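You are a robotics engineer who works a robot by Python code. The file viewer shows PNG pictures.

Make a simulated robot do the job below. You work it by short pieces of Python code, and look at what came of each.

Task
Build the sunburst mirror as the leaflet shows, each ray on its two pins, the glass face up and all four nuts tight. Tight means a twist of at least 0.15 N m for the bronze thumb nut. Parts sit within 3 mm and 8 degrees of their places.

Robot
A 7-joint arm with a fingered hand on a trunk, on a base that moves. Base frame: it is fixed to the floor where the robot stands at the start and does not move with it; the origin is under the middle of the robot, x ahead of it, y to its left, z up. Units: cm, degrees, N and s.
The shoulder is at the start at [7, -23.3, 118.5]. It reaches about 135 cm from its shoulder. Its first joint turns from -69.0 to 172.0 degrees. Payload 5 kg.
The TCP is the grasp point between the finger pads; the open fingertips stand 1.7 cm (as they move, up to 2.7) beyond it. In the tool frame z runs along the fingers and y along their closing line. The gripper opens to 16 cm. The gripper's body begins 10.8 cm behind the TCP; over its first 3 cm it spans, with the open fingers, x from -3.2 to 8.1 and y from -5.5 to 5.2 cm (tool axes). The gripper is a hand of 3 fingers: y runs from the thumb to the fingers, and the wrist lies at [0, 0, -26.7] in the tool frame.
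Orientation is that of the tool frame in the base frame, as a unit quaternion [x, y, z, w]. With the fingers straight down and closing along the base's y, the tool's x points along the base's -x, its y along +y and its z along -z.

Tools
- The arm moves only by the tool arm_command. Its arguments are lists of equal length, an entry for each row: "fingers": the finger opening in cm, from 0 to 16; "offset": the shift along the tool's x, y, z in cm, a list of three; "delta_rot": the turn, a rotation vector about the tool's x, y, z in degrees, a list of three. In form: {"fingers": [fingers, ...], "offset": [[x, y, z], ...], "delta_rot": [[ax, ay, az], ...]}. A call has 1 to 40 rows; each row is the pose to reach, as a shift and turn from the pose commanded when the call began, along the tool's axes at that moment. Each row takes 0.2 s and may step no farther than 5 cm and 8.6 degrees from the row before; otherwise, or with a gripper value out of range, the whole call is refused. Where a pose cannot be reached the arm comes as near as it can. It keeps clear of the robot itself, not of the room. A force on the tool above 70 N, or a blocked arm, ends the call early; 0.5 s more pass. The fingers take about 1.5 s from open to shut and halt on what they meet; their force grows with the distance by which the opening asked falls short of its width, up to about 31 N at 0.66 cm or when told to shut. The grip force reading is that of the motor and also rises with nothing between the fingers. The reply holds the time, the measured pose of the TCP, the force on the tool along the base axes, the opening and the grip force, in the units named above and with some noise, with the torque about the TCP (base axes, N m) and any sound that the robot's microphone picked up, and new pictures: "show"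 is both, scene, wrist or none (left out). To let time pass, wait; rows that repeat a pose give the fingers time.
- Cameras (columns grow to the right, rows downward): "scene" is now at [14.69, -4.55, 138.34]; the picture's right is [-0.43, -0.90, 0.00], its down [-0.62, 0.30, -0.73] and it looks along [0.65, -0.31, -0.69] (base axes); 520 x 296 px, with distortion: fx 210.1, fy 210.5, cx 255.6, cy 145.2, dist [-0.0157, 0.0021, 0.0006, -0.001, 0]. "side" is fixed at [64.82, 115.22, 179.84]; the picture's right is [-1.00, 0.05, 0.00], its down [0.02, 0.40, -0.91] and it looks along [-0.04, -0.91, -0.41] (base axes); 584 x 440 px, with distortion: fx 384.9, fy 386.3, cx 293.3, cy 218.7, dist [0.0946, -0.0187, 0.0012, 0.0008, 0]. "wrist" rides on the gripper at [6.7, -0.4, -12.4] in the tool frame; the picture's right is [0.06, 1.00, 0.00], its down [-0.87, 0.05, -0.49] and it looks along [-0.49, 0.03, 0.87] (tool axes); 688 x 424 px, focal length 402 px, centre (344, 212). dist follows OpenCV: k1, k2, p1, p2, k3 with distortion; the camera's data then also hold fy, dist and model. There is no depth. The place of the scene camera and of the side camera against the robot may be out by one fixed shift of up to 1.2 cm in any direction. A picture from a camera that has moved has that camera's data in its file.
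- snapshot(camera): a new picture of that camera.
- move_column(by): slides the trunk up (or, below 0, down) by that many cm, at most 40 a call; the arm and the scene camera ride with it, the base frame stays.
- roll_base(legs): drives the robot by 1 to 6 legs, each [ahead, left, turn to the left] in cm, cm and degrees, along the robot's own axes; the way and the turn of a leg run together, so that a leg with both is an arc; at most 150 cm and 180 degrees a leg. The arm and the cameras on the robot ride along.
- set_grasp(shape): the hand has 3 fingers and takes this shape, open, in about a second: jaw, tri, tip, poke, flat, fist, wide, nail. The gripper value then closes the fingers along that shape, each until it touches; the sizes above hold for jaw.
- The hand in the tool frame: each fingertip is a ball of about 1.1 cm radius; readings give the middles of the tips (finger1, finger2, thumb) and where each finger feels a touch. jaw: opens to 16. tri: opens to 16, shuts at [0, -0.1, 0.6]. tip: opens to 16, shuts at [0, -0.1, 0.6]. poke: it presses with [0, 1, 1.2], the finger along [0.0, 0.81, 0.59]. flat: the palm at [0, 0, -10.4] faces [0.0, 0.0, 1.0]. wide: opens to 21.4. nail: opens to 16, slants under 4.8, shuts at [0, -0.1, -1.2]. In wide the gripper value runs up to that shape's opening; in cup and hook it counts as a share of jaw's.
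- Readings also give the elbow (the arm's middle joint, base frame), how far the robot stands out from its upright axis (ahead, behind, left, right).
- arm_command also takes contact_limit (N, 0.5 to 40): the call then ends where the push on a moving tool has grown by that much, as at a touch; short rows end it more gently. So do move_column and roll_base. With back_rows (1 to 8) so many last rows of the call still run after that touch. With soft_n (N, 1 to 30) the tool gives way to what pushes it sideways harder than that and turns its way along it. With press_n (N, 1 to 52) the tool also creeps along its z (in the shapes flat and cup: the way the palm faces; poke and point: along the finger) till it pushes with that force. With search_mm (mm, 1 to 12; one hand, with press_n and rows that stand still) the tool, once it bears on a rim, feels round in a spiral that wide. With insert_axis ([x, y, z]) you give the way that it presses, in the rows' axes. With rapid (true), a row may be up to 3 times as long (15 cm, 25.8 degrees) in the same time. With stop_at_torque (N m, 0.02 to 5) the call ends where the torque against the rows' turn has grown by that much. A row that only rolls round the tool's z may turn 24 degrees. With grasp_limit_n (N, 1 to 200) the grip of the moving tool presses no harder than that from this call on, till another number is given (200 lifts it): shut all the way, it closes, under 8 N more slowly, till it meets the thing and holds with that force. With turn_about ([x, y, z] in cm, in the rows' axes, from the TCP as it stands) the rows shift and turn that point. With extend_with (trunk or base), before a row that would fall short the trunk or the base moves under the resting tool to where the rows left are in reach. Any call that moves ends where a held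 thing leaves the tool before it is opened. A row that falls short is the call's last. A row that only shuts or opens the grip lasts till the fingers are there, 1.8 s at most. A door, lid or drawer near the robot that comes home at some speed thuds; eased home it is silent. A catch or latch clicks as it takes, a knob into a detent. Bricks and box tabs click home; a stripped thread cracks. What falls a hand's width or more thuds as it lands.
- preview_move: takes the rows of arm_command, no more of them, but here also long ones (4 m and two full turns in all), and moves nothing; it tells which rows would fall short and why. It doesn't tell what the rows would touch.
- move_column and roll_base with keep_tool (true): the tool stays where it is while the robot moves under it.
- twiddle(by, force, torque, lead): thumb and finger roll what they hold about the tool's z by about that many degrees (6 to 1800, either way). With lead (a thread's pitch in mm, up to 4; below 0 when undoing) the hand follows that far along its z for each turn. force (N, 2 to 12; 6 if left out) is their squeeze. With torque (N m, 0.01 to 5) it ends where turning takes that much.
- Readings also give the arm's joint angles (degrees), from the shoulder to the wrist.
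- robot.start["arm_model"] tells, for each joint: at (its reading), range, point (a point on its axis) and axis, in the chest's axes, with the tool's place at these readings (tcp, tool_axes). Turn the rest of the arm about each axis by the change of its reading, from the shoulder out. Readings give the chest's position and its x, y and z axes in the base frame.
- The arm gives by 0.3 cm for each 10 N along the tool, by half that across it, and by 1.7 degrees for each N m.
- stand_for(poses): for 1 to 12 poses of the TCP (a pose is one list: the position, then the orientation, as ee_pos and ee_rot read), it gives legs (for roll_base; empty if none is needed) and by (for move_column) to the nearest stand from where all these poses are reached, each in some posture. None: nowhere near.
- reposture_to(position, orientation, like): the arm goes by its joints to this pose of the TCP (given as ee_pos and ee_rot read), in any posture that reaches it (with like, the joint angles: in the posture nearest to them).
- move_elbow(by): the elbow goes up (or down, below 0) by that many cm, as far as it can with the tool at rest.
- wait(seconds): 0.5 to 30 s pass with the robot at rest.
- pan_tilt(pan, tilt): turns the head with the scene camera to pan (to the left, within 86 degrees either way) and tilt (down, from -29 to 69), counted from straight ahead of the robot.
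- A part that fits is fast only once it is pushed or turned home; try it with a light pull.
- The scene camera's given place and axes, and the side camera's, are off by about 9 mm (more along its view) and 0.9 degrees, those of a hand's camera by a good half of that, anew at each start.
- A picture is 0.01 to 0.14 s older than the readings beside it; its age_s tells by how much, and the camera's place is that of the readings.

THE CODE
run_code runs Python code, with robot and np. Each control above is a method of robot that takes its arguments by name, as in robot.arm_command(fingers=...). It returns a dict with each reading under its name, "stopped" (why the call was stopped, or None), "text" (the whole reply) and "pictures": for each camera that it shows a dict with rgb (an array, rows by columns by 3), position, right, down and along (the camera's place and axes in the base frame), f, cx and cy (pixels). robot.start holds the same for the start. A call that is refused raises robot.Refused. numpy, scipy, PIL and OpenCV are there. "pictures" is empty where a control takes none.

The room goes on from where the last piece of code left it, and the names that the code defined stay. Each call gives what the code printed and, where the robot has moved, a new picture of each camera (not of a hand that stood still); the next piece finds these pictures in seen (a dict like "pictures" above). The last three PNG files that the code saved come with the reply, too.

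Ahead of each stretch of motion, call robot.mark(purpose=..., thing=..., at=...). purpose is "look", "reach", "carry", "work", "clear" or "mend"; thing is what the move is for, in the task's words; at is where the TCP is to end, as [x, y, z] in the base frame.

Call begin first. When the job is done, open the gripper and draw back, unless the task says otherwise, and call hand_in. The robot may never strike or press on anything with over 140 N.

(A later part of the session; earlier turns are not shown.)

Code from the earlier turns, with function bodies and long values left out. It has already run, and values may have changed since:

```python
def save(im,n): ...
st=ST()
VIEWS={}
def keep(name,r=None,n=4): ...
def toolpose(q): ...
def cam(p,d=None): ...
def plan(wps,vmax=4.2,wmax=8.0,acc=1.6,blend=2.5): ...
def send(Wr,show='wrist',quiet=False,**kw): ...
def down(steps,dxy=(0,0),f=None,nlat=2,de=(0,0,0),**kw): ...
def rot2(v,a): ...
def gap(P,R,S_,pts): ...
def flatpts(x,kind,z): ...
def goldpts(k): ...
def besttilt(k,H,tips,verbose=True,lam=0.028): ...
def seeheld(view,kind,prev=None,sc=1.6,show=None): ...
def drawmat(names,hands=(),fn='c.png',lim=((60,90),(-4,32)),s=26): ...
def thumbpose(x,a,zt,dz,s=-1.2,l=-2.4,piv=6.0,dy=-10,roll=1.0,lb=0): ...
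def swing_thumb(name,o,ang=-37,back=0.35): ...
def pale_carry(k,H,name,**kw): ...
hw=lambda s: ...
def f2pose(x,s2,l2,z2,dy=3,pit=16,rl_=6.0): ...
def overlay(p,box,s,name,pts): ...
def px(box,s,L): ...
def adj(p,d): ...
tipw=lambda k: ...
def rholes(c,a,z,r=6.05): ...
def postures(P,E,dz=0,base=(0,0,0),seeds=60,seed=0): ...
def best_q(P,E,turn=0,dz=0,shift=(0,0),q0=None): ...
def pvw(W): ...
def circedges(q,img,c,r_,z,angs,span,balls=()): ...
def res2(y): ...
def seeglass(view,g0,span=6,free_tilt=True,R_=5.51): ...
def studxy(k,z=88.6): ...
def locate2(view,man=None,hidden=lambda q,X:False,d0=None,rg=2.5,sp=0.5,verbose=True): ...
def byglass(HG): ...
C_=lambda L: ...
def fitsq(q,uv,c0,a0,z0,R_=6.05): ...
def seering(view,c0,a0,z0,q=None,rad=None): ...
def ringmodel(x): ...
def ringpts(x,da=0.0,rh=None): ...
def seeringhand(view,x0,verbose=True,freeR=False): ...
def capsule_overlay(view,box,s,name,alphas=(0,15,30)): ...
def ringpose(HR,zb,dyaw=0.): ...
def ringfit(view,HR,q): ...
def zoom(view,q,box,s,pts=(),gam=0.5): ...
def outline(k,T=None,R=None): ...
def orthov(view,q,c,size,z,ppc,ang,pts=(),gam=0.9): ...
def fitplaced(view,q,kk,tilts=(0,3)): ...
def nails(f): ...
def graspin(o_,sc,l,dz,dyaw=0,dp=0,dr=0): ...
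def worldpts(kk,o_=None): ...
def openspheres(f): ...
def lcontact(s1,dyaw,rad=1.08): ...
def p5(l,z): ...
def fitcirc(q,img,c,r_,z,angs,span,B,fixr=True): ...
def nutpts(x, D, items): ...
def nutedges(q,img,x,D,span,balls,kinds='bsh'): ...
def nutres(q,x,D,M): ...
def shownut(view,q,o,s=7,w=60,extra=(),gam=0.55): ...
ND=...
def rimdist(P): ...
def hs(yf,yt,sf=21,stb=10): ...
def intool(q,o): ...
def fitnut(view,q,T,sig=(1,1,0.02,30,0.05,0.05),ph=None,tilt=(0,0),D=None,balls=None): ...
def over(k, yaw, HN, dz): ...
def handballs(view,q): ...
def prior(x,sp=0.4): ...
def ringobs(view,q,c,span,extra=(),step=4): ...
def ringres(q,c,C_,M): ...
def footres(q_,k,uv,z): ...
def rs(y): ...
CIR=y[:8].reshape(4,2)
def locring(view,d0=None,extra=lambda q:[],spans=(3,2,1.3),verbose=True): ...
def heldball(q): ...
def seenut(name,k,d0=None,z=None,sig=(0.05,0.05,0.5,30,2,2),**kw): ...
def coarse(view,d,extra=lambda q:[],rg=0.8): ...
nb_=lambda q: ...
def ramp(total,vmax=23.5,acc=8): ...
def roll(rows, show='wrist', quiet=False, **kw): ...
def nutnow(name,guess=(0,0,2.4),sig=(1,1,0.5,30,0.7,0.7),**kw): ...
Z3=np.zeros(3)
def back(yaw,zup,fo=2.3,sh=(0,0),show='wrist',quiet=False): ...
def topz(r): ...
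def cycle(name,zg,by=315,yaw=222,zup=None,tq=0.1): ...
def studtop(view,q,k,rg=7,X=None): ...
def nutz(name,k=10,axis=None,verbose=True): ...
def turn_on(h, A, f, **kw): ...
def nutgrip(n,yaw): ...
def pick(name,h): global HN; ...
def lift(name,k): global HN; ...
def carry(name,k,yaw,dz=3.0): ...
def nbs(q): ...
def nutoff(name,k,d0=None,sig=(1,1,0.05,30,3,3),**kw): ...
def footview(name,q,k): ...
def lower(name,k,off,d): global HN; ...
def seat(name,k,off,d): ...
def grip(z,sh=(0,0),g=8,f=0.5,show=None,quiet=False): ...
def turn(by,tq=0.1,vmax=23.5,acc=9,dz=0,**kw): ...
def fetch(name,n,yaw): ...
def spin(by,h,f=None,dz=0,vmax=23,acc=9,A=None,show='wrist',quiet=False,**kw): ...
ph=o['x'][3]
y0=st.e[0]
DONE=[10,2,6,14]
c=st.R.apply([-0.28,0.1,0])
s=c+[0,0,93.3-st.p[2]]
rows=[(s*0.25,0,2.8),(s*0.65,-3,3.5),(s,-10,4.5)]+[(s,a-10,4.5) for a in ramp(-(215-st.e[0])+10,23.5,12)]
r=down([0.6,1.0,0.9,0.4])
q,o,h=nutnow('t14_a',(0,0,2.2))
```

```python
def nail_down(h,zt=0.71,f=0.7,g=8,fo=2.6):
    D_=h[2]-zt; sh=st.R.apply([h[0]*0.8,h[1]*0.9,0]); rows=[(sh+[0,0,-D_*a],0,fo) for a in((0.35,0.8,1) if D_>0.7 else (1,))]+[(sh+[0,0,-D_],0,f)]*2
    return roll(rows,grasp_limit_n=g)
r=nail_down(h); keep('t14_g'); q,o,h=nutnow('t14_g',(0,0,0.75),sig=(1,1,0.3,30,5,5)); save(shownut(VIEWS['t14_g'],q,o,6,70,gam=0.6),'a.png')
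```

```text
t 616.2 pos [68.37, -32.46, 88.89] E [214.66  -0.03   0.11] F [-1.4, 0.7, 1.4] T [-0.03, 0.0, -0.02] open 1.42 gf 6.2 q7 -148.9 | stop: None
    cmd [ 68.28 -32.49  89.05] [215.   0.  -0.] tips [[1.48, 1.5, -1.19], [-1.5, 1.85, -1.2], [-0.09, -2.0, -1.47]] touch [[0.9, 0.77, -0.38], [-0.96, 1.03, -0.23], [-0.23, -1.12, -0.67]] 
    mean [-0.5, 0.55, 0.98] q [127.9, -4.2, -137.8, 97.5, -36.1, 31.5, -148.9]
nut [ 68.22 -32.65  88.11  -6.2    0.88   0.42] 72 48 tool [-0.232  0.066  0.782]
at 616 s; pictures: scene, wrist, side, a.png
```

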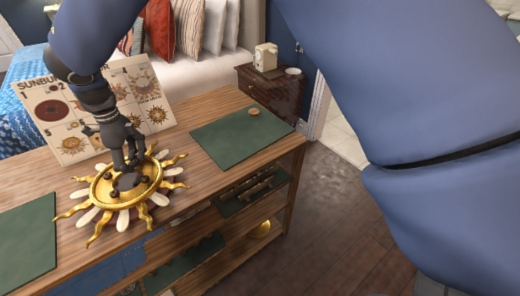

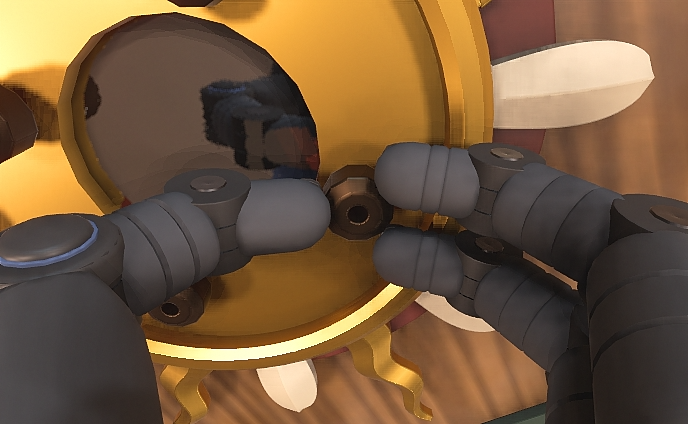

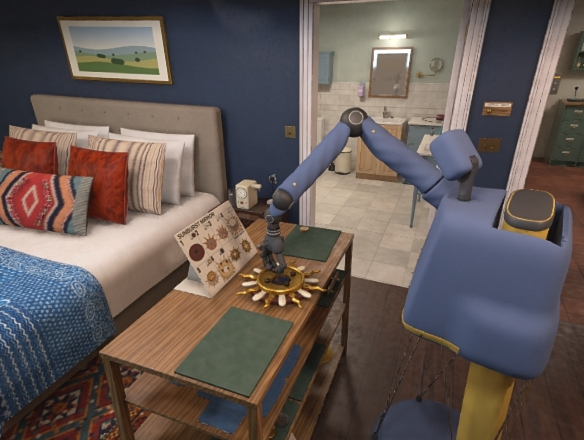

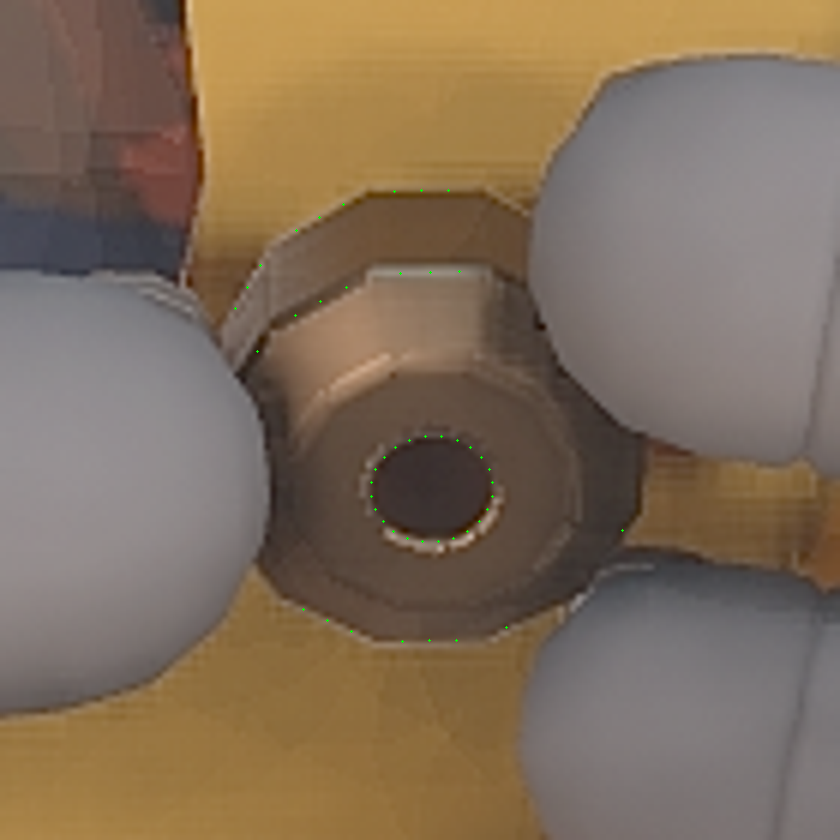

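```python
robot.mark(purpose='work',thing='bronze thumb nut',at=list(studxy(14,88.7)))
def slipof(o,ph,dy): return (o['x'][3]-ph+dy+15)%30-15
ph=o['x'][3]; y0=st.e[0]
r=spin(305,[-0.13,0.05],stop_at_torque=0.1); keep('t14_s1'); q,o,h=nutnow('t14_s1',(0,0,0.85),sig=(1,1,0.3,30,5,5)); print('slip',slipof(o,ph,y0-st.e[0]).round(1)); nutz('t14_s1',14)
```

```text
t 619.7 pos [68.18, -32.37, 88.84] E [-90.4    0.08   0.08] F [0.5, 6.4, 1.2] T [-0.05, -0.02, 0.03] open 1.28 gf 8.1 q7 141.5 | stop: None
    cmd [ 68.16 -32.48  89.05] [-90.   0.  -0.] tips [[1.48, 1.42, -1.25], [-1.53, 1.81, -1.13], [-0.08, -1.84, -1.42]] touch [[0.87, 0.69, -0.36], [-0.95, 1.06, -0.19], [-0.31, -0.99, -0.34]] 
    turned 305 mean None
nut [ 68.28 -32.73  87.94  -3.1   -0.1    1.39] 78 44 tool [-0.357  0.103  0.903]
slip 8.1
   t14_s1 d [-0.11  0.05 -0.01  0.01  0.15 -0.03] gap by ray 0.53 by size 0.30 nut xy [ 68.3  -32.58] studs {}
at 620 s; pictures: scene, wrist, side
```

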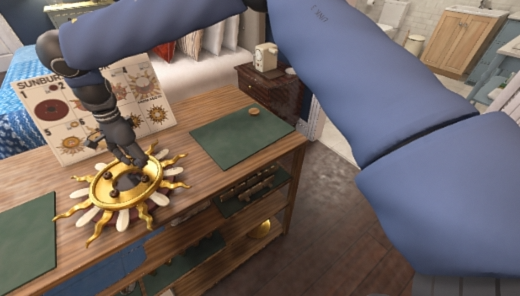

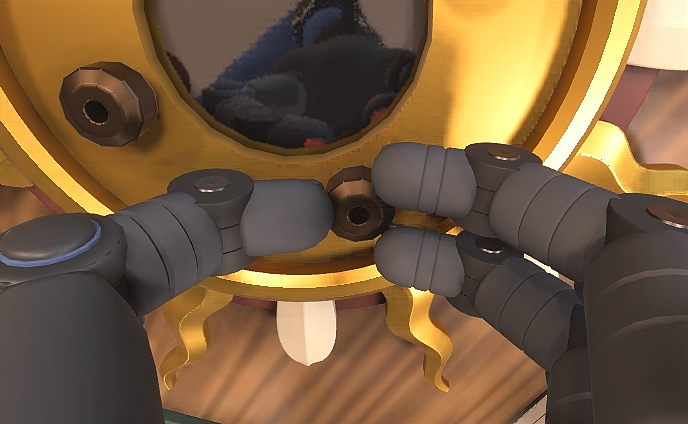

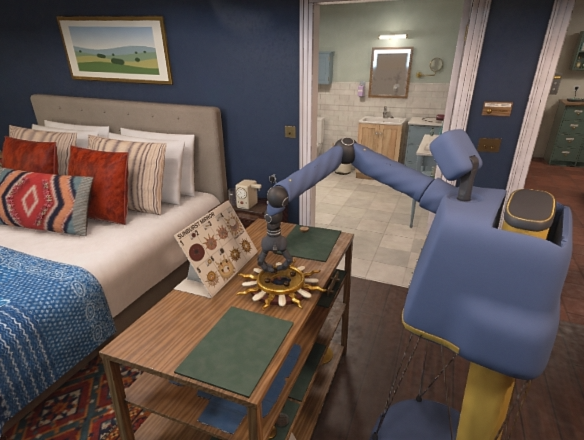

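```python
TURNED={10:1500,2:300,6:180,14:500}
def gapof(k): return max(0.22,0.64-TURNED[k]/3600)
def where(name,k,verbose=True):
    v=VIEWS[name]; nb=lambda q:[(studxy(k_,88.7),1.75) for k_ in DONE]; d0=coarse(v,np.zeros(6),nb,rg=0.56); d,q=locring(v,d0,nb,verbose=False); zb=CIR[0,1]+gapof(k)
    o=fitnut(v,q,studxy(k,zb),sig=(1,1,0.01,30,0.5,0.5),balls=handballs(v,q)); h,_=intool(q,o); P,R=toolpose(q)
    if verbose: print('  ',name,'d',d.round(2),'TCP z %.2f'%P[2],'nut in tool',h.round(2),'vs stud',(o['x'][:2]-studxy(k)[:2]).round(2),'phase %.1f'%(o['x'][3]%30),'sc',o['sc'])
    return h,o['x'][3],P,o
def windback(yaw,h,fo=2.5,lift=0.3):
    s=np.array([0,0,lift]); roll([(s*0.5,0,fo)],show=None,quiet=True)
    return spin(-(yaw-st.e[0]),h,f=fo,dz=lift*0.5,vmax=23.5,quiet=True)
def windback(yaw,h,fo=2.5,lift=0.3,quiet=True):
    A=np.r_[0,ramp(-(yaw-st.e[0]),23.5,9)]
    return spin(0,h,f=fo,dz=lift,A=A,quiet=quiet)
def regrip(h,tx=0.08,ty=0.0,zt=0.68,f=0.8,g=6,gain=0.9,show='wrist'):
    s=st.R.apply([(h[0]-tx)*gain,(h[1]-ty)*gain,0])+[0,0,-(h[2]-zt)]
    return roll([(s,0,st.f),(s,0,f),(s,0,f)],grasp_limit_n=g,show=show)
def ncycle(name,k,y0,by,h0,tq=0.07,**kw):
    windback(y0,h0); keep(name+'b'); h,ph,P,o=where(name+'b',k)
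    r=regrip(h,**kw); keep(name+'g'); h,ph,P,o=where(name+'g',k); ya=st.e[0]
    r=spin(by,[h[0]*0.7,h[1]],stop_at_torque=tq); TURNED[k]+=ya-st.e[0]; keep(name+'s'); h2,ph2,P,o=where(name+'s',k); print('   slip %.1f'%((ph2-ph+ya-st.e[0]+15)%30-15),'total',round(TURNED[k])); return r,h2
h,ph,P,o=where('t14_a',14); h,ph,P,o=where('t14_g',14); h,ph,P,o=where('t14_s1',14)
r,h=ncycle('t14_2',14,218,315,[-0.15,0.05])
```

```text
t14_a d [-0.01 -0.23 -0.01 -0.08  0.09 -0.09] TCP z 90.19 nut in tool [ 0.08 -0.17  2.03] vs stud [-0.07 -0.05] phase 23.5 sc 99
   t14_g d [ 0.02 -0.2  -0.02 -0.09  0.12 -0.03] TCP z 88.84 nut in tool [-0.18  0.07  0.68] vs stud [-0.09 -0.05] phase 26.0 sc 64
   t14_s1 d [-0.11  0.05 -0.01  0.01  0.15 -0.03] TCP z 88.82 nut in tool [-0.22  0.12  0.67] vs stud [-0.01 -0.02] phase 25.8 sc 72
   t14_2b d [ 0.08 -0.19  0.01  0.01 -0.04 -0.03] TCP z 89.16 nut in tool [-0.02  0.    1.  ] vs stud [-0.05 -0.03] phase 24.4 sc 87
t 625.5 pos [68.13, -32.66, 88.89] E [217.45   0.07   0.15] F [0.0, 2.0, 2.3] T [0.01, -0.01, -0.02] open 1.32 gf 5.8 q7 -150.8 | stop: None
    cmd [ 68.23 -32.55  89.03] [218.   0.  -0.] tips [[1.53, 1.78, -1.2], [-1.49, 1.37, -1.28], [0.03, -1.92, -1.38]] touch [[0.91, 0.98, -0.16], None, [-0.09, -1.07, -0.49]] 
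    mean [0.3, 0.93, 1.38] q [128.8, -4.6, -139.2, 98.0, -33.9, 31.7, -150.8]
   t14_2g d [ 0.08 -0.26 -0.02 -0.08  0.13 -0.01] TCP z 88.85 nut in tool [0.14 0.06 0.69] vs stud [-0.06 -0.03] phase 22.2 sc 73
t 629.2 pos [68.18, -32.63, 88.89] E [-97.54   0.09   0.08] F [-0.6, 3.2, 4.8] T [0.02, 0.02, 0.0] open 1.3 gf 5.9 q7 148.3 | stop: None
    cmd [ 68.27 -32.63  89.03] [-97.   0.  -0.] tips [[1.54, 1.56, -1.14], [-1.49, 1.56, -1.37], [0.03, -1.92, -1.38]] touch [[0.84, 0.91, -0.3], [-0.91, 0.69, -0.32], [0.15, -1.09, -0.35]] 
    turned 315 mean None
   t14_2s d [ 0.1  -0.03 -0.    0.09  0.1  -0.07] TCP z 88.81 nut in tool [0.03 0.01 0.74] vs stud [-0.02 -0.04] phase 13.7 sc 66
   slip 6.5 total 815
at 629 s; pictures: scene, wrist, side
```

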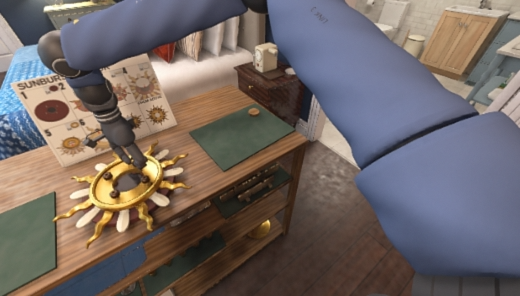

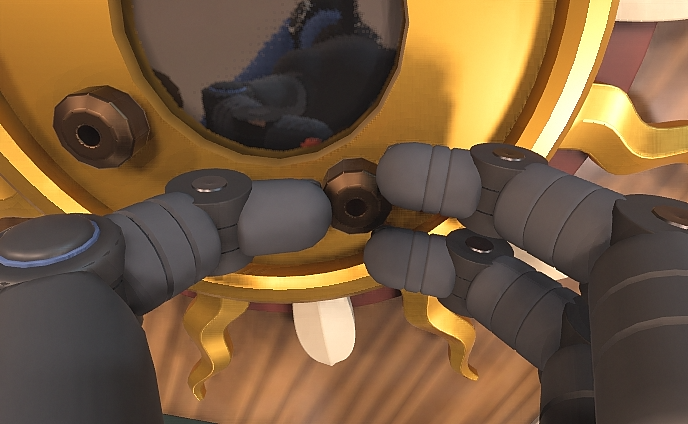

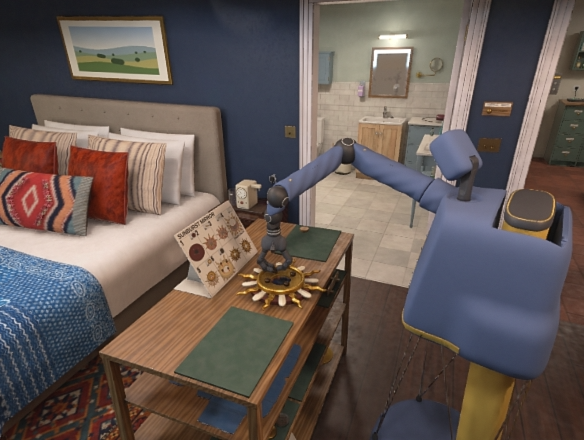

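```python
for i in(3,4):
    r,h=ncycle('t14_%d'%i,14,218,315,h*[0.7,1,1])
    if r['stopped']: break
```

```text
t14_3b d [ 0.1  -0.27  0.01 -0.01 -0.03 -0.06] TCP z 89.05 nut in tool [ 0.01 -0.01  0.98] vs stud [-0.03 -0.03] phase 20.0 sc 96
t 634.8 pos [68.18, -32.49, 88.86] E [217.56   0.18   0.18] F [0.7, 0.4, 0.5] T [0.01, 0.0, -0.02] open 1.41 gf 4.5 q7 -151.1 | stop: None
    cmd [ 68.2  -32.64  89.03] [218.   0.  -0.] tips [[1.48, 1.7, -1.19], [-1.47, 1.65, -1.26], [0.03, -1.9, -1.33]] touch [[0.96, 1.0, -0.2], None, [0.26, -1.1, -0.54]] 
    mean [0.18, 0.28, 0.27] q [128.6, -4.5, -138.9, 97.9, -34.3, 31.6, -151.1]
   t14_3g d [ 0.06 -0.17  0.   -0.06 -0.01 -0.05] TCP z 88.79 nut in tool [0.08 0.05 0.72] vs stud [-0.05 -0.03] phase 17.6 sc 77
t 638.5 pos [68.19, -32.57, 88.83] E [-97.7   -0.16   0.01] F [-2.3, 10.2, 2.7] T [0.02, -0.03, 0.06] open 1.23 gf 5.9 q7 148.3 | stop: None
    cmd [ 68.22 -32.7   89.03] [-97.   0.  -0.] tips [[1.53, 1.52, -1.14], [-1.47, 1.65, -1.26], [0.03, -1.9, -1.33]] touch [[0.92, 0.85, -0.1], [-0.96, 0.78, -0.24], [0.36, -1.13, -0.27]] 
    turned 315 mean None
   t14_3s d [ 0.23  0.02 -0.    0.08  0.09 -0.01] TCP z 88.79 nut in tool [-0.05  0.02  0.81] vs stud [-0.03 -0.04] phase 7.5 sc 62
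   slip 4.8 total 1130
   t14_4b d [ 0.1  -0.36 -0.01 -0.05  0.07 -0.01] TCP z 89.08 nut in tool [ 0.16 -0.11  1.1 ] vs stud [-0.04 -0.03] phase 1.2 sc 93
t 644.5 pos [68.11, -32.49, 88.84] E [217.7    0.07   0.15] F [-2.0, 2.7, 1.4] T [0.02, -0.04, 0.0] open 1.33 gf 5.0 q7 -151.1 | stop: None
    cmd [ 68.25 -32.58  88.91] [218.   0.  -0.] tips [[1.5, 1.67, -1.24], [-1.49, 1.51, -1.26], [-0.03, -1.97, -1.42]] touch [[0.92, 0.99, -0.23], None, [0.06, -0.95, -0.69]] 
    mean [-1.63, 2.02, 1.7] q [128.4, -4.5, -138.9, 97.8, -34.4, 31.5, -151.1]
   t14_4g d [ 0.11 -0.25 -0.    0.02  0.01 -0.12] TCP z 88.69 nut in tool [0.06 0.06 0.71] vs stud [-0.04 -0.02] phase 4.1 sc 70
t 648.1 pos [68.2, -32.58, 88.78] E [-97.38  -0.25  -0.07] F [-2.2, 1.6, -0.4] T [-0.01, 0.02, 0.01] open 1.21 gf 6.1 q7 148.3 | stop: None
    cmd [ 68.26 -32.63  88.91] [-97.   0.  -0.] tips [[1.53, 1.59, -1.11], [-1.53, 1.53, -1.2], [-0.04, -1.96, -1.31]] touch [[0.89, 0.86, -0.25], [-0.88, 0.81, -0.25], [0.45, -1.06, -0.31]] 
    turned 315 mean None
   t14_4s d [ 0.23 -0.09 -0.    0.03  0.06 -0.05] TCP z 88.71 nut in tool [0.02 0.05 0.81] vs stud [-0.   -0.02] phase 16.0 sc 64
   slip -3.1 total 1445
at 648 s; pictures: scene, wrist, side
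```

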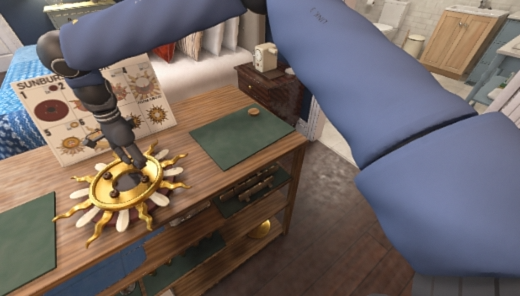

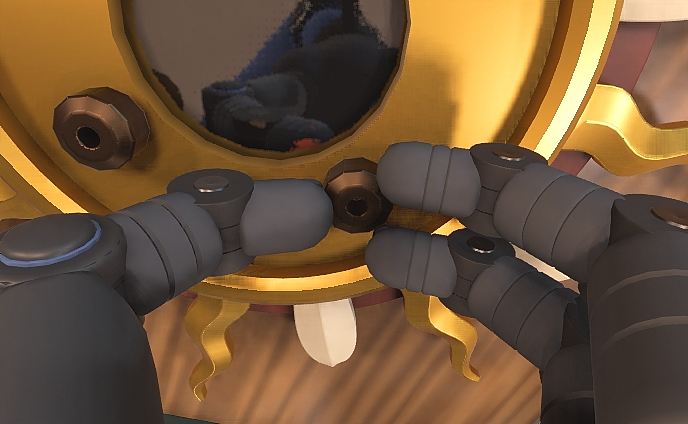

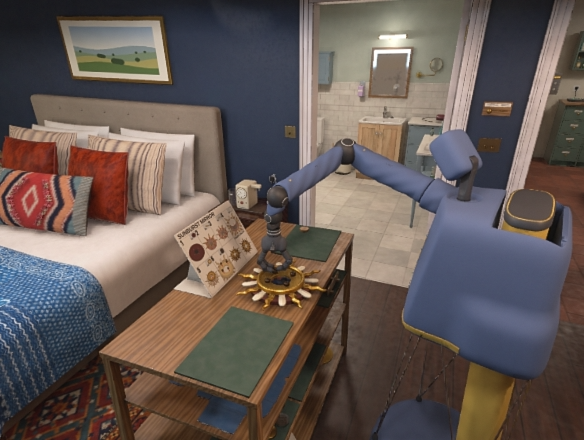

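```python
k=14; windback(110,h*[0.7,1,1]); keep('t14_5b'); h,ph,P,o=where('t14_5b',k)
r=regrip(h,tx=0.08,g=9,f=0.6); keep('t14_5g'); h,ph,P,o=where('t14_5g',k); ya=st.e[0]
r=spin(200,[h[0]*0.7,h[1]],vmax=12,acc=6,stop_at_torque=0.07); TURNED[k]+=ya-st.e[0]; keep('t14_5s'); h,ph2,P,o=where('t14_5s',k); print('   slip %.1f'%((ph2-ph+ya-st.e[0]+15)%30-15),'total',round(TURNED[k])); nutz('t14_5s',14)
```

```text
t14_5b d [-0.27  0.14 -0.01 -0.02  0.11 -0.11] TCP z 89.02 nut in tool [-0.07 -0.09  1.12] vs stud [-0.04  0.03] phase 17.2 sc 88
t 653.0 pos [68.32, -32.5, 88.62] E [109.63  -0.09   0.07] F [2.2, 0.9, 0.6] T [0.0, 0.02, 0.0] open 1.35 gf 6.6 q7 -49.5 | stop: None
    cmd [ 68.39 -32.44  88.76] [110.   0.   0.] tips [[1.51, 1.66, -1.09], [-1.48, 1.5, -1.36], [0.06, -1.94, -1.31]] touch [[0.88, 1.0, -0.23], [-0.87, 0.72, -0.26], [0.21, -1.16, -0.72]] 
    mean [2.34, 0.79, 0.76] q [122.4, 0.5, -129.4, 96.3, -48.1, 28.1, -49.5]
   t14_5g d [-0.25 -0.05 -0.01 -0.06  0.21 -0.08] TCP z 88.52 nut in tool [0.05 0.01 0.62] vs stud [-0.02  0.04] phase 18.9 sc 69
t 657.0 pos [68.2, -32.7, 88.69] E [-90.49  -0.32   0.  ] F [-2.9, -3.8, 3.9] T [0.02, -0.03, 0.02] open 1.21 gf 9.6 q7 141.3 | stop: None
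    cmd [ 68.38 -32.52  88.76] [-90.   0.  -0.] tips [[1.5, 1.67, -1.15], [-1.43, 1.35, -1.34], [0.06, -1.94, -1.31]] touch [[0.88, 1.01, -0.19], [-0.93, 0.58, -0.3], [0.0, -1.22, -0.33]] 
    turned 200 mean None
   t14_5s d [-0.06  0.01 -0.01  0.1   0.21 -0.07] TCP z 88.62 nut in tool [0.08 0.   0.75] vs stud [-0.01  0.01] phase 1.0 sc 66
   slip 2.2 total 1645
   t14_5s d [-0.05  0.   -0.01  0.09  0.2  -0.07] gap by ray 0.21 by size 0.21 nut xy [ 68.3  -32.44] studs {}
at 657 s; pictures: scene, wrist, side
```

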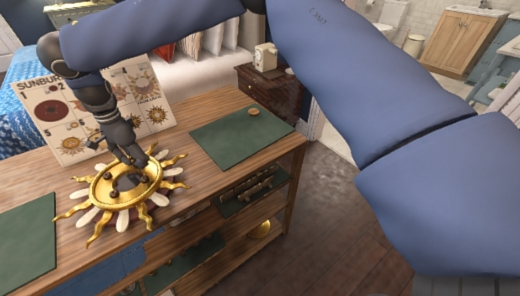

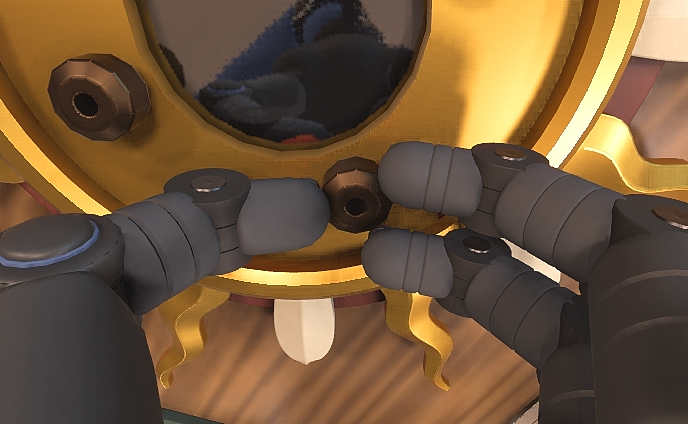

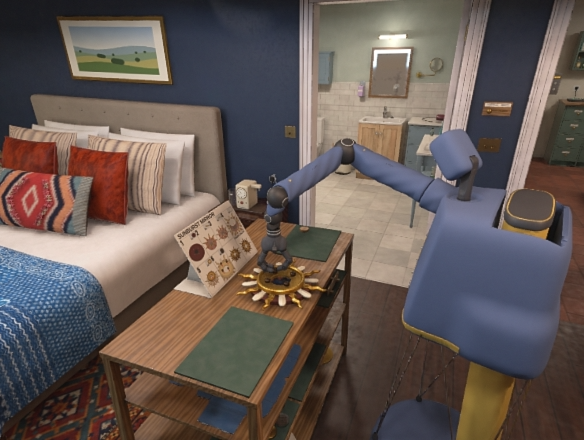

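```python
ph=ph2; r=spin(0,[0.05,0],A=[5,10,14,14,14],stop_at_torque=0.1); keep('t14_5t'); h,ph2,P,o=where('t14_5t',k); print('nut turned %.1f'%((ph-ph2+8)%30-8))
for nm in('t14_s1','t14_2s','t14_3s','t14_4s','t14_5s','t14_5t'):
    v=VIEWS[nm]; q=cam(v,v['d']); out=[]
    for kk in(10,14):
        o=fitnut(v,q,studxy(kk,87.9),sig=(1,1,0.4,30,0.5,0.5),balls=handballs(v,q)); x=o['x']; ray=(x[:3]+[0,0,ND[2]]-q['position']); ray=ray[:2]/-ray[2]; z=x[2]+(x[:2]-studxy(kk)[:2])@ray/(ray@ray)
        out.append('%d: ray %.2f size %.2f ph %.0f'%(kk,z-CIR[0,1],x[2]-CIR[0,1],x[3]%30))
    print(nm,out)
```

```text
t 658.3 pos [68.17, -32.68, 88.68] E [-104.38   -0.27   -0.21] F [-4.1, -4.5, 4.4] T [0.06, 0.04, 0.08] open 1.22 gf 8.8 q7 155.8 | stop: None
    cmd [ 68.37 -32.51  88.76] [-104.    0.   -0.] tips [[1.5, 1.67, -1.15], [-1.43, 1.35, -1.34], [0.06, -1.94, -1.31]] touch [[0.92, 1.0, -0.19], [-0.93, 0.68, -0.41], [0.0, -1.21, -0.36]] 
    turned 14 mean [-3.51, -3.86, 3.62]
   t14_5t d [ 0.19 -0.1  -0.01  0.08  0.13 -0.06] TCP z 88.60 nut in tool [0.09 0.01 0.73] vs stud [-0.01  0.01] phase 22.6 sc 56
nut turned 8.4
t14_s1 ['10: ray 0.28 size 0.06 ph 15', '14: ray 0.53 size 0.30 ph 27']
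t14_2s ['10: ray 0.28 size 0.04 ph 15', '14: ray 0.47 size 0.24 ph 16']
t14_3s ['10: ray 0.28 size 0.09 ph 14', '14: ray 0.39 size 0.12 ph 2']
t14_4s ['10: ray 0.28 size 0.05 ph 15', '14: ray 0.27 size 0.21 ph 20']
t14_5s ['10: ray 0.28 size 0.12 ph 14', '14: ray 0.21 size 0.20 ph 4']
t14_5t ['10: ray 0.28 size 0.01 ph 16', '14: ray 0.19 size -0.02 ph 20']
at 658 s; pictures: scene, wrist, side
```

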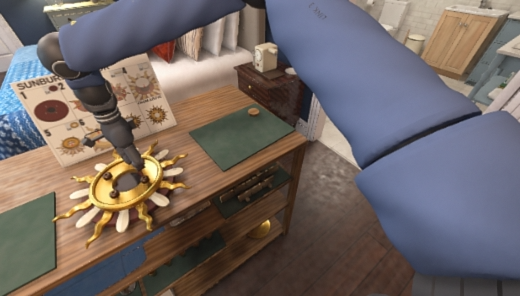

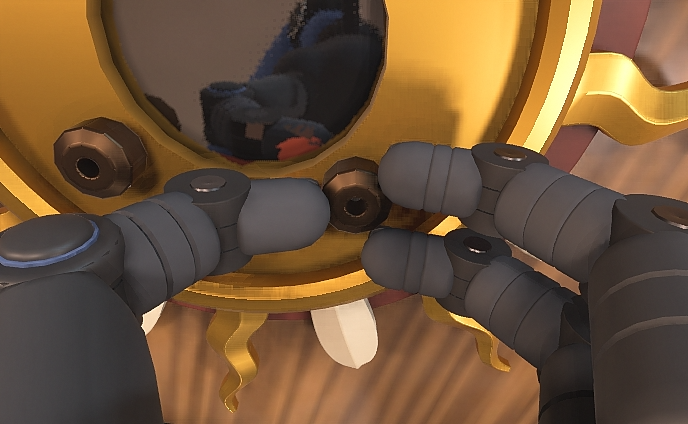

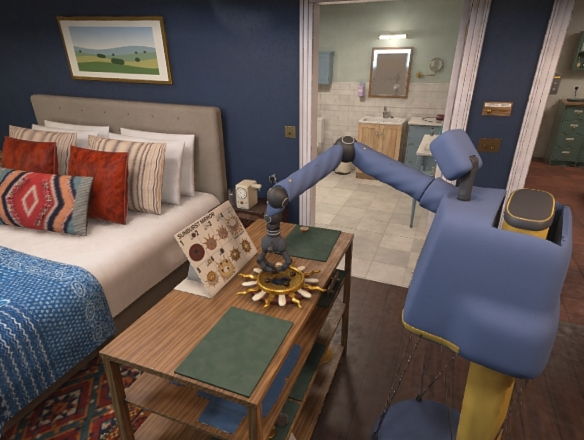

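```python
TURNED[14]+=10
windback(-35,[0.05,0],lift=0.2); keep('t14_6b'); h,ph,P,o=where('t14_6b',k)
r=regrip(h,tx=0.05,zt=0.6,g=16,f=0.3); r=roll([(Z3,0,st.f)]*2); keep('t14_6g'); h,ph,P,o=where('t14_6g',k); save(shownut(VIEWS['t14_6g'],cam(VIEWS['t14_6g'],VIEWS['t14_6g']['d']),o,6,70,gam=0.6),'a.png')
```

```text
t14_6b d [ 0.02 -0.07  0.02 -0.06  0.19 -0.06] TCP z 88.68 nut in tool [-0.   -0.11  0.81] vs stud [-0.02  0.  ] phase 23.0 sc 82
t 661.7 pos [68.45, -32.66, 88.49] E [-35.38   0.18  -0.18] F [1.7, 1.3, 1.3] T [0.02, -0.01, 0.0] open 1.01 gf 14.7 q7 90.3 | stop: None
    cmd [ 68.41 -32.6   88.75] [-35.   0.   0.] tips [[1.47, 1.64, -1.09], [-1.49, 1.32, -1.11], [-0.03, -2.03, -1.33]] touch [[0.89, 0.94, -0.12], [-0.9, 0.58, -0.25], [0.27, -1.23, -0.55]] 
    mean [1.6, 1.17, 0.82] q [116.1, 4.2, -120.2, 94.6, -60.2, 23.7, 90.3]
t 662.2 pos [68.45, -32.66, 88.49] E [-35.38   0.11  -0.03] F [1.3, 1.2, 1.6] T [0.06, 0.01, 0.0] open 1.0 gf 16.2 q7 90.3 | stop: None
    cmd [ 68.41 -32.6   88.75] [-35.   0.   0.] tips [[1.47, 1.64, -1.09], [-1.49, 1.32, -1.11], [-0.03, -2.03, -1.33]] touch [[0.92, 0.87, -0.15], [-0.9, 0.59, -0.22], [0.17, -1.17, -0.54]] 
    mean [1.35, 1.65, 1.39] q [116.1, 4.2, -120.2, 94.6, -60.2, 23.7, 90.3]
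   t14_6g d [ 0.26 -0.08  0.01 -0.05  0.12  0.04] TCP z 88.52 nut in tool [ 0.12 -0.05  0.65] vs stud [-0.01 -0.01] phase 22.4 sc 56
at 662 s; pictures: scene, wrist, side, a.png
```

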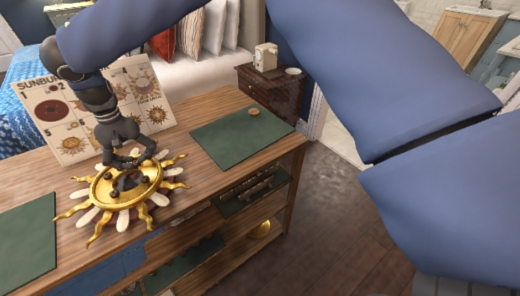

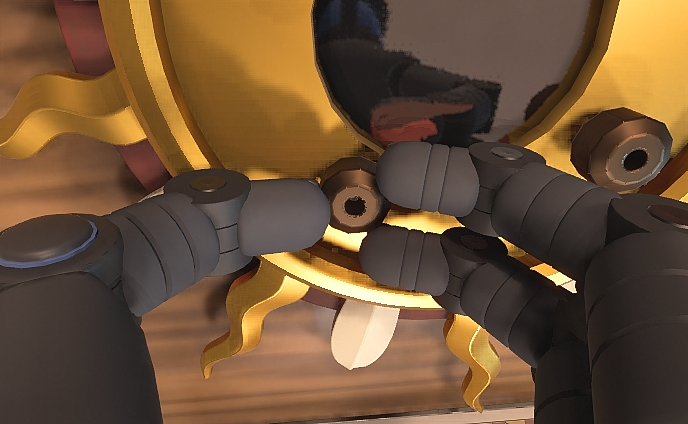

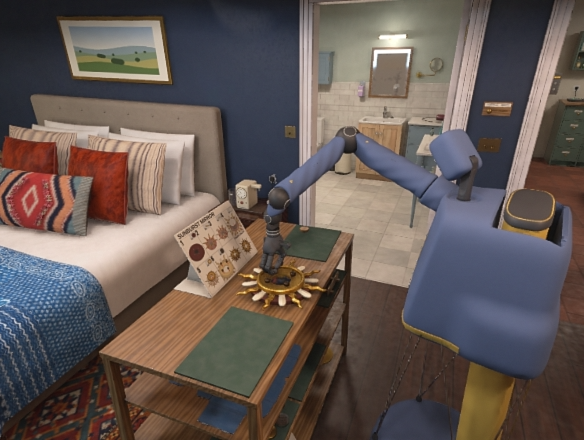

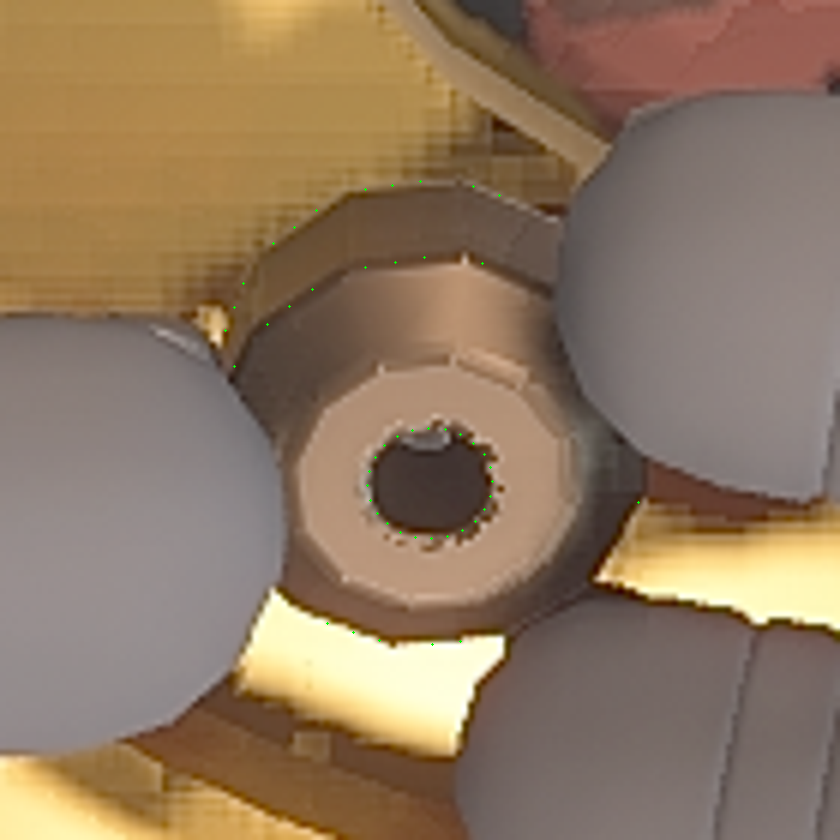

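```python
def tighten(name,k,h,ph,by=24,step=3,tq=0.2):
    ya=st.e[0]; r=spin(0,[h[0],h[1]],A=np.arange(step,by+0.01,step),stop_at_torque=tq); keep(name); h2,ph2,P,o=where(name,k); print('   hand %.1f nut %.1f'%(ya-st.e[0],(ph-ph2+5)%30-5)); return r,h2,ph2
r,h,ph=tighten('t14_6s',14,h,ph,by=21); print(r['text'][-300:])
```

```text
t 663.9 pos [68.4, -32.69, 88.49] E [-55.79   0.11   0.2 ] F [3.4, -0.4, -0.9] T [0.02, -0.01, 0.16] open 1.0 gf 16.0 q7 109.6 | stop: None
    cmd [ 68.39 -32.64  88.75] [-56.   0.  -0.] tips [[1.47, 1.64, -1.09], [-1.49, 1.32, -1.11], [-0.03, -2.03, -1.33]] touch [[0.83, 0.89, -0.12], [-0.89, 0.64, -0.2], [0.33, -1.21, -0.44]] 
    turned 21 mean None
   t14_6s d [-0.1   0.02  0.01 -0.01  0.21  0.05] TCP z 88.54 nut in tool [ 0.11 -0.04  0.67] vs stud [-0.01  0.  ] phase 3.7 sc 61
   hand 21.0 nut 18.7
 (down, up): [-58.1, 35.9]
robot x, y, heading: [0.44, -0.04, -34.7]
stands out: [80.2, 28.0, 28.0, 33.5]
chest position: [0.52, -0.46, 119.06]
chest axes: [[0.821, -0.5709, -0.0053], [0.5709, 0.821, 0.0014], [0.0035, -0.0042, 1.0]]
head pan, tilt: [-25.6, 43.2]
stops so far: 1, the hardest at 128 N
at 664 s; pictures: scene, wrist, side
```

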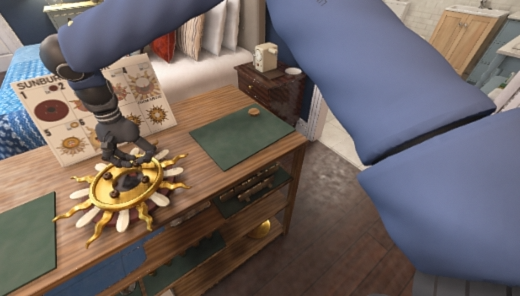

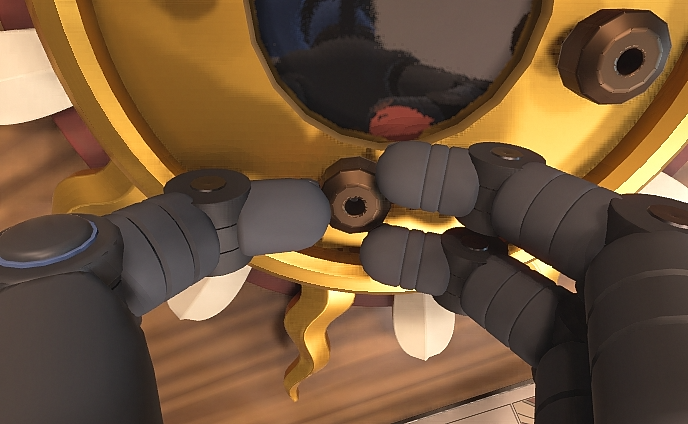

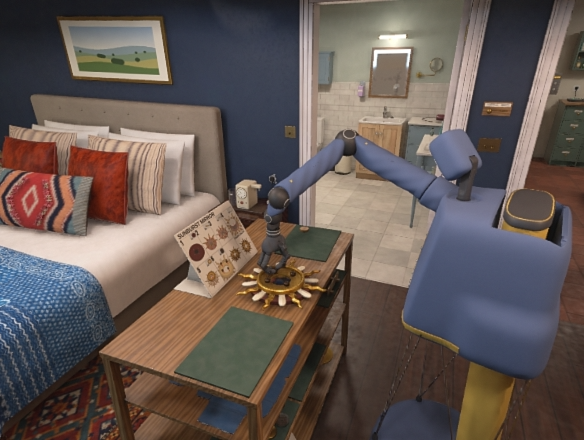

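```python
def holdT(n=2):
    T_=[st.last['wrist_torque'][2]]
    for i in range(n): r=robot.wait(seconds=0.5); T_.append(r['wrist_torque'][2])
    st.last=r; print('   held torque',T_,'mean %.3f'%np.mean(T_),'F',r.get('mean force'),r.get('sound','')); return np.mean(T_)
r,h,ph=tighten('t14_6t',14,h,ph,by=15,tq=0.14); holdT()
```

```text
t 665.2 pos [68.36, -32.71, 88.62] E [-70.78   0.16   0.03] F [1.6, -1.8, 2.2] T [-0.01, 0.02, 0.28] open 1.01 gf 16.0 q7 123.5 | stop: None
    cmd [ 68.37 -32.67  88.75] [-71.   0.  -0.] tips [[1.51, 1.52, -1.14], [-1.46, 1.43, -1.07], [-0.03, -2.03, -1.33]] touch [[0.92, 0.75, -0.07], [-0.9, 0.77, -0.07], [0.29, -1.24, -0.33]] 
    turned 15 mean None
   t14_6t d [-0.03 -0.19  0.   -0.09  0.24 -0.06] TCP z 88.57 nut in tool [ 0.04 -0.03  0.69] vs stud [-0.04 -0.01] phase 21.4 sc 58
   hand 15.0 nut 12.3
   held torque [0.28, 0.22, 0.21] mean 0.237 F [1.67, 1.48, 0.37]
at 666 s; pictures: scene, wrist, side
```

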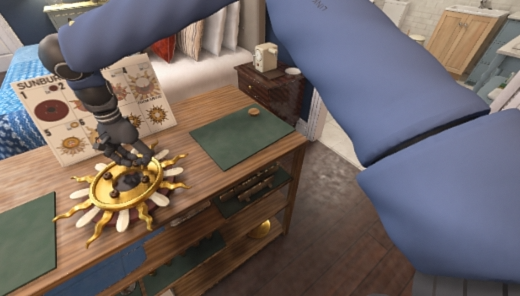

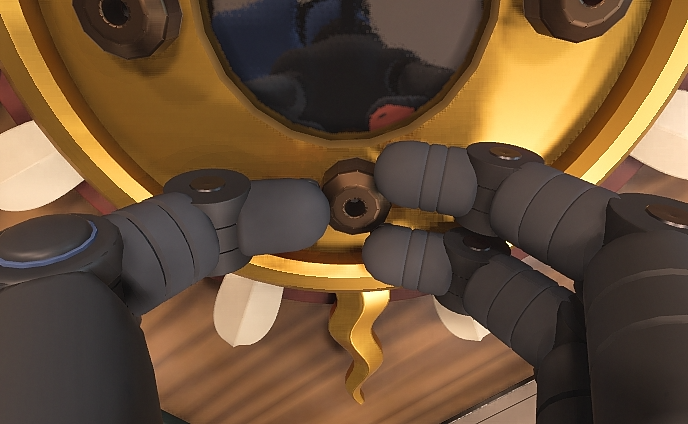

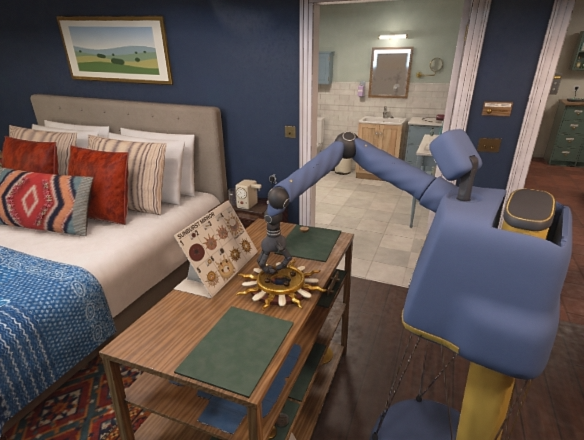

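```python
FINAL={14:(ph,0.237)}
def hop(k,yaw,name,zh=90.5):
    robot.mark(purpose='clear',thing='bronze thumb nut',at=[st.p[0],st.p[1],90.6])
    r=roll([(Z3,0,2.7)],show=None,quiet=True,grasp_limit_n=8)
    tgt=studxy(k)[:2]-[0.0,0.1]; robot.mark(purpose='reach',thing='bronze thumb nut',at=[*tgt,89.0])
    x,y,z=st.p; e0=st.e[0]; dy=np.clip(yaw-e0,-48,48)
    W=plan([[x,y,91.3,e0+0.15*dy,0,0,3.0],[*tgt,91.3,e0+0.9*dy,0,0,3.0],[*tgt,zh,e0+dy,0,0,3.0]],acc=1.3,blend=[1.2,1.0],wmax=8.3)
    rest=yaw-(e0+dy); A=ramp(-rest,23.5,9) if abs(rest)>1 else []
    W=np.vstack([W]+[np.r_[W[-1,:3],e0+dy-a,0,0,3.0] for a in A]); print(len(W))
    r=send(W); keep(name); return where(name,k)
h,ph,P,o=hop(6,218,'t6_a')
```

```text
22
t 672.3 pos [63.16, -21.45, 90.44] E [217.92   0.07   0.15] F [0.1, 0.3, 0.1] T [0.03, -0.02, 0.03] open 2.92 gf 0.1 q7 -138.6 | stop: None
    cmd [ 63.27 -21.54  90.5 ] [218.   0.   0.] tips [[1.5, 2.48, -1.21], [-1.51, 2.42, -1.21], [-0.02, -2.68, -1.34]] touch None 
   t6_a d [-0.05 -0.38  0.01  0.07  0.08 -0.17] TCP z 90.24 nut in tool [-0.11 -0.03  2.  ] vs stud [-0.05  0.01] phase 17.9 sc 106
at 672 s; pictures: scene, wrist, side
```

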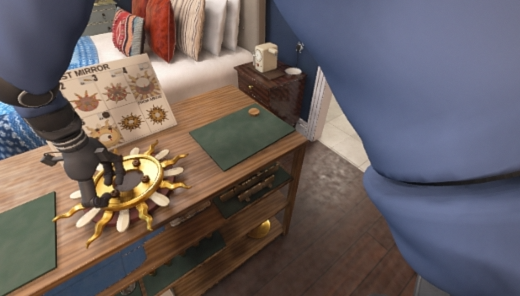

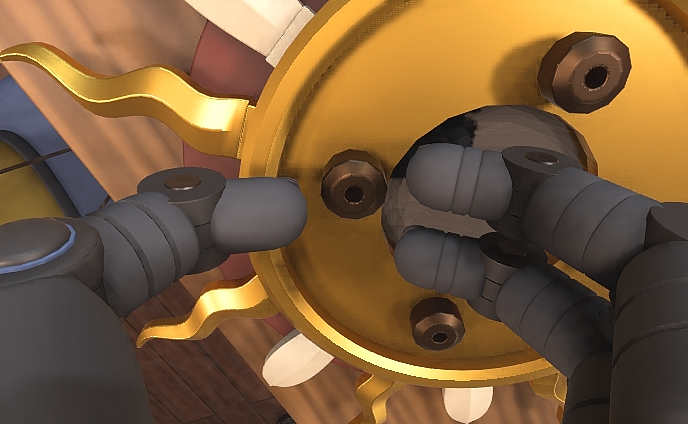

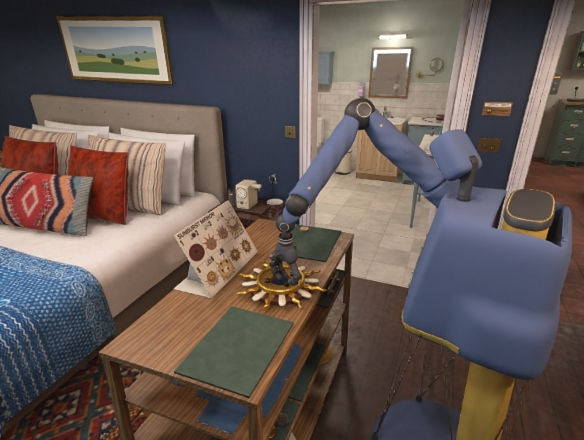

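```python
def first(name,k,h,by=315):
    D_=h[2]-0.68; sh=st.R.apply([(h[0]-0.06)*0.9,h[1]*0.9,0]); rows=[(sh+[0,0,-D_*a],0,2.6) for a in(0.35,0.8,1)]+[(sh+[0,0,-D_],0,0.8)]*2
    r=roll(rows,grasp_limit_n=6); keep(name+'g'); h,ph,P,o=where(name+'g',k); ya=st.e[0]
    if abs(h[0])>0.3 or not(0.5<h[2]<0.88): print('CHECK'); return None,h
    robot.mark(purpose='work',thing='bronze thumb nut',at=list(studxy(k,88.6)))
    r=spin(by,[h[0]*0.7,h[1]],stop_at_torque=0.07); TURNED[k]+=ya-st.e[0]; keep(name+'s'); h2,ph2,P,o=where(name+'s',k); print('   slip %.1f'%((ph2-ph+ya-st.e[0]+15)%30-15),'total',round(TURNED[k])); return r,h2
k=6; r,h=first('t6_1',6,h)
if r is not None and not r['stopped']: r,h=ncycle('t6_2',6,218,315,h*[0.7,1,1],tx=0.06)
```

```text
t 674.7 pos [63.15, -21.48, 88.96] E [217.81   0.07   0.15] F [-1.3, 0.4, 1.5] T [0.05, 0.02, 0.04] open 1.3 gf 6.3 q7 -140.8 | stop: None
    cmd [ 63.14 -21.61  89.18] [218.   0.   0.] tips [[1.49, 1.58, -1.24], [-1.51, 1.53, -1.12], [0.0, -1.88, -1.48]] touch [[0.86, 0.92, -0.2], [-0.95, 0.83, -0.35], [0.2, -1.07, -0.5]] 
    mean [-0.83, 0.38, 0.48] q [130.6, -7.5, -131.4, 106.0, -35.7, 27.3, -140.8]
   t6_1g d [-0.13 -0.37 -0.03 -0.09  0.08 -0.08] TCP z 88.86 nut in tool [0.04 0.04 0.62] vs stud [-0.07  0.01] phase 20.7 sc 68
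t 678.5 pos [63.11, -21.7, 89.05] E [-97.54  -0.24   0.1 ] F [1.9, 3.1, 3.9] T [0.0, 0.01, 0.01] open 1.18 gf 5.9 q7 162.1 | stop: None
    cmd [ 63.14 -21.65  89.18] [-97.   0.   0.] tips [[1.54, 1.51, -1.15], [-1.51, 1.53, -1.12], [0.06, -1.95, -1.2]] touch [[0.98, 0.81, -0.22], [-0.91, 0.87, -0.24], [0.4, -1.12, -0.27]] 
    turned 315 mean None
   t6_1s d [ 0.17 -0.03  0.03  0.06  0.2  -0.12] TCP z 88.91 nut in tool [0.02 0.03 0.75] vs stud [-0.06 -0.01] phase 1.1 sc 66
   slip -4.6 total 495
   t6_2b d [-0.06 -0.31 -0.02 -0.03  0.23 -0.04] TCP z 89.11 nut in tool [ 0.08 -0.01  0.96] vs stud [-0.04  0.01] phase 5.2 sc 97
t 684.2 pos [63.15, -21.41, 88.97] E [217.45  -0.11  -0.04] F [-0.9, 2.1, 0.8] T [0.05, 0.0, 0.03] open 1.29 gf 5.6 q7 -141.2 | stop: None
    cmd [ 63.15 -21.6   89.21] [218.   0.   0.] tips [[1.53, 1.59, -1.16], [-1.49, 1.61, -1.26], [0.01, -1.88, -1.29]] touch [[0.89, 0.84, -0.21], [-0.88, 0.75, -0.36], [0.44, -1.1, -0.15]] 
    mean [-1.47, 1.49, -0.27] q [129.9, -6.9, -130.4, 105.7, -37.3, 27.3, -141.2]
   t6_2g d [-0.15 -0.43 -0.03 -0.09  0.03 -0.01] TCP z 88.93 nut in tool [0.04 0.05 0.78] vs stud [-0.06  0.01] phase 8.1 sc 69
t 687.9 pos [63.1, -21.59, 89.09] E [-97.7   -0.32   0.02] F [-0.8, 2.5, 2.2] T [-0.01, -0.01, 0.06] open 1.11 gf 6.1 q7 162.6 | stop: None
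    cmd [ 63.15 -21.64  89.21] [-97.   0.   0.] tips [[1.45, 1.52, -1.17], [-1.47, 1.49, -1.19], [0.01, -1.88, -1.29]] touch [[0.85, 0.83, -0.28], [-0.91, 0.77, -0.17], [0.38, -1.21, -0.28]] 
    turned 315 mean None
   t6_2s d [ 0.39 -0.    0.05  0.14  0.04 -0.11] TCP z 88.94 nut in tool [ 0.01 -0.03  0.87] vs stud [-0.05 -0.  ] phase 20.0 sc 71
   slip -3.1 total 810
at 688 s; pictures: scene, wrist, side
```

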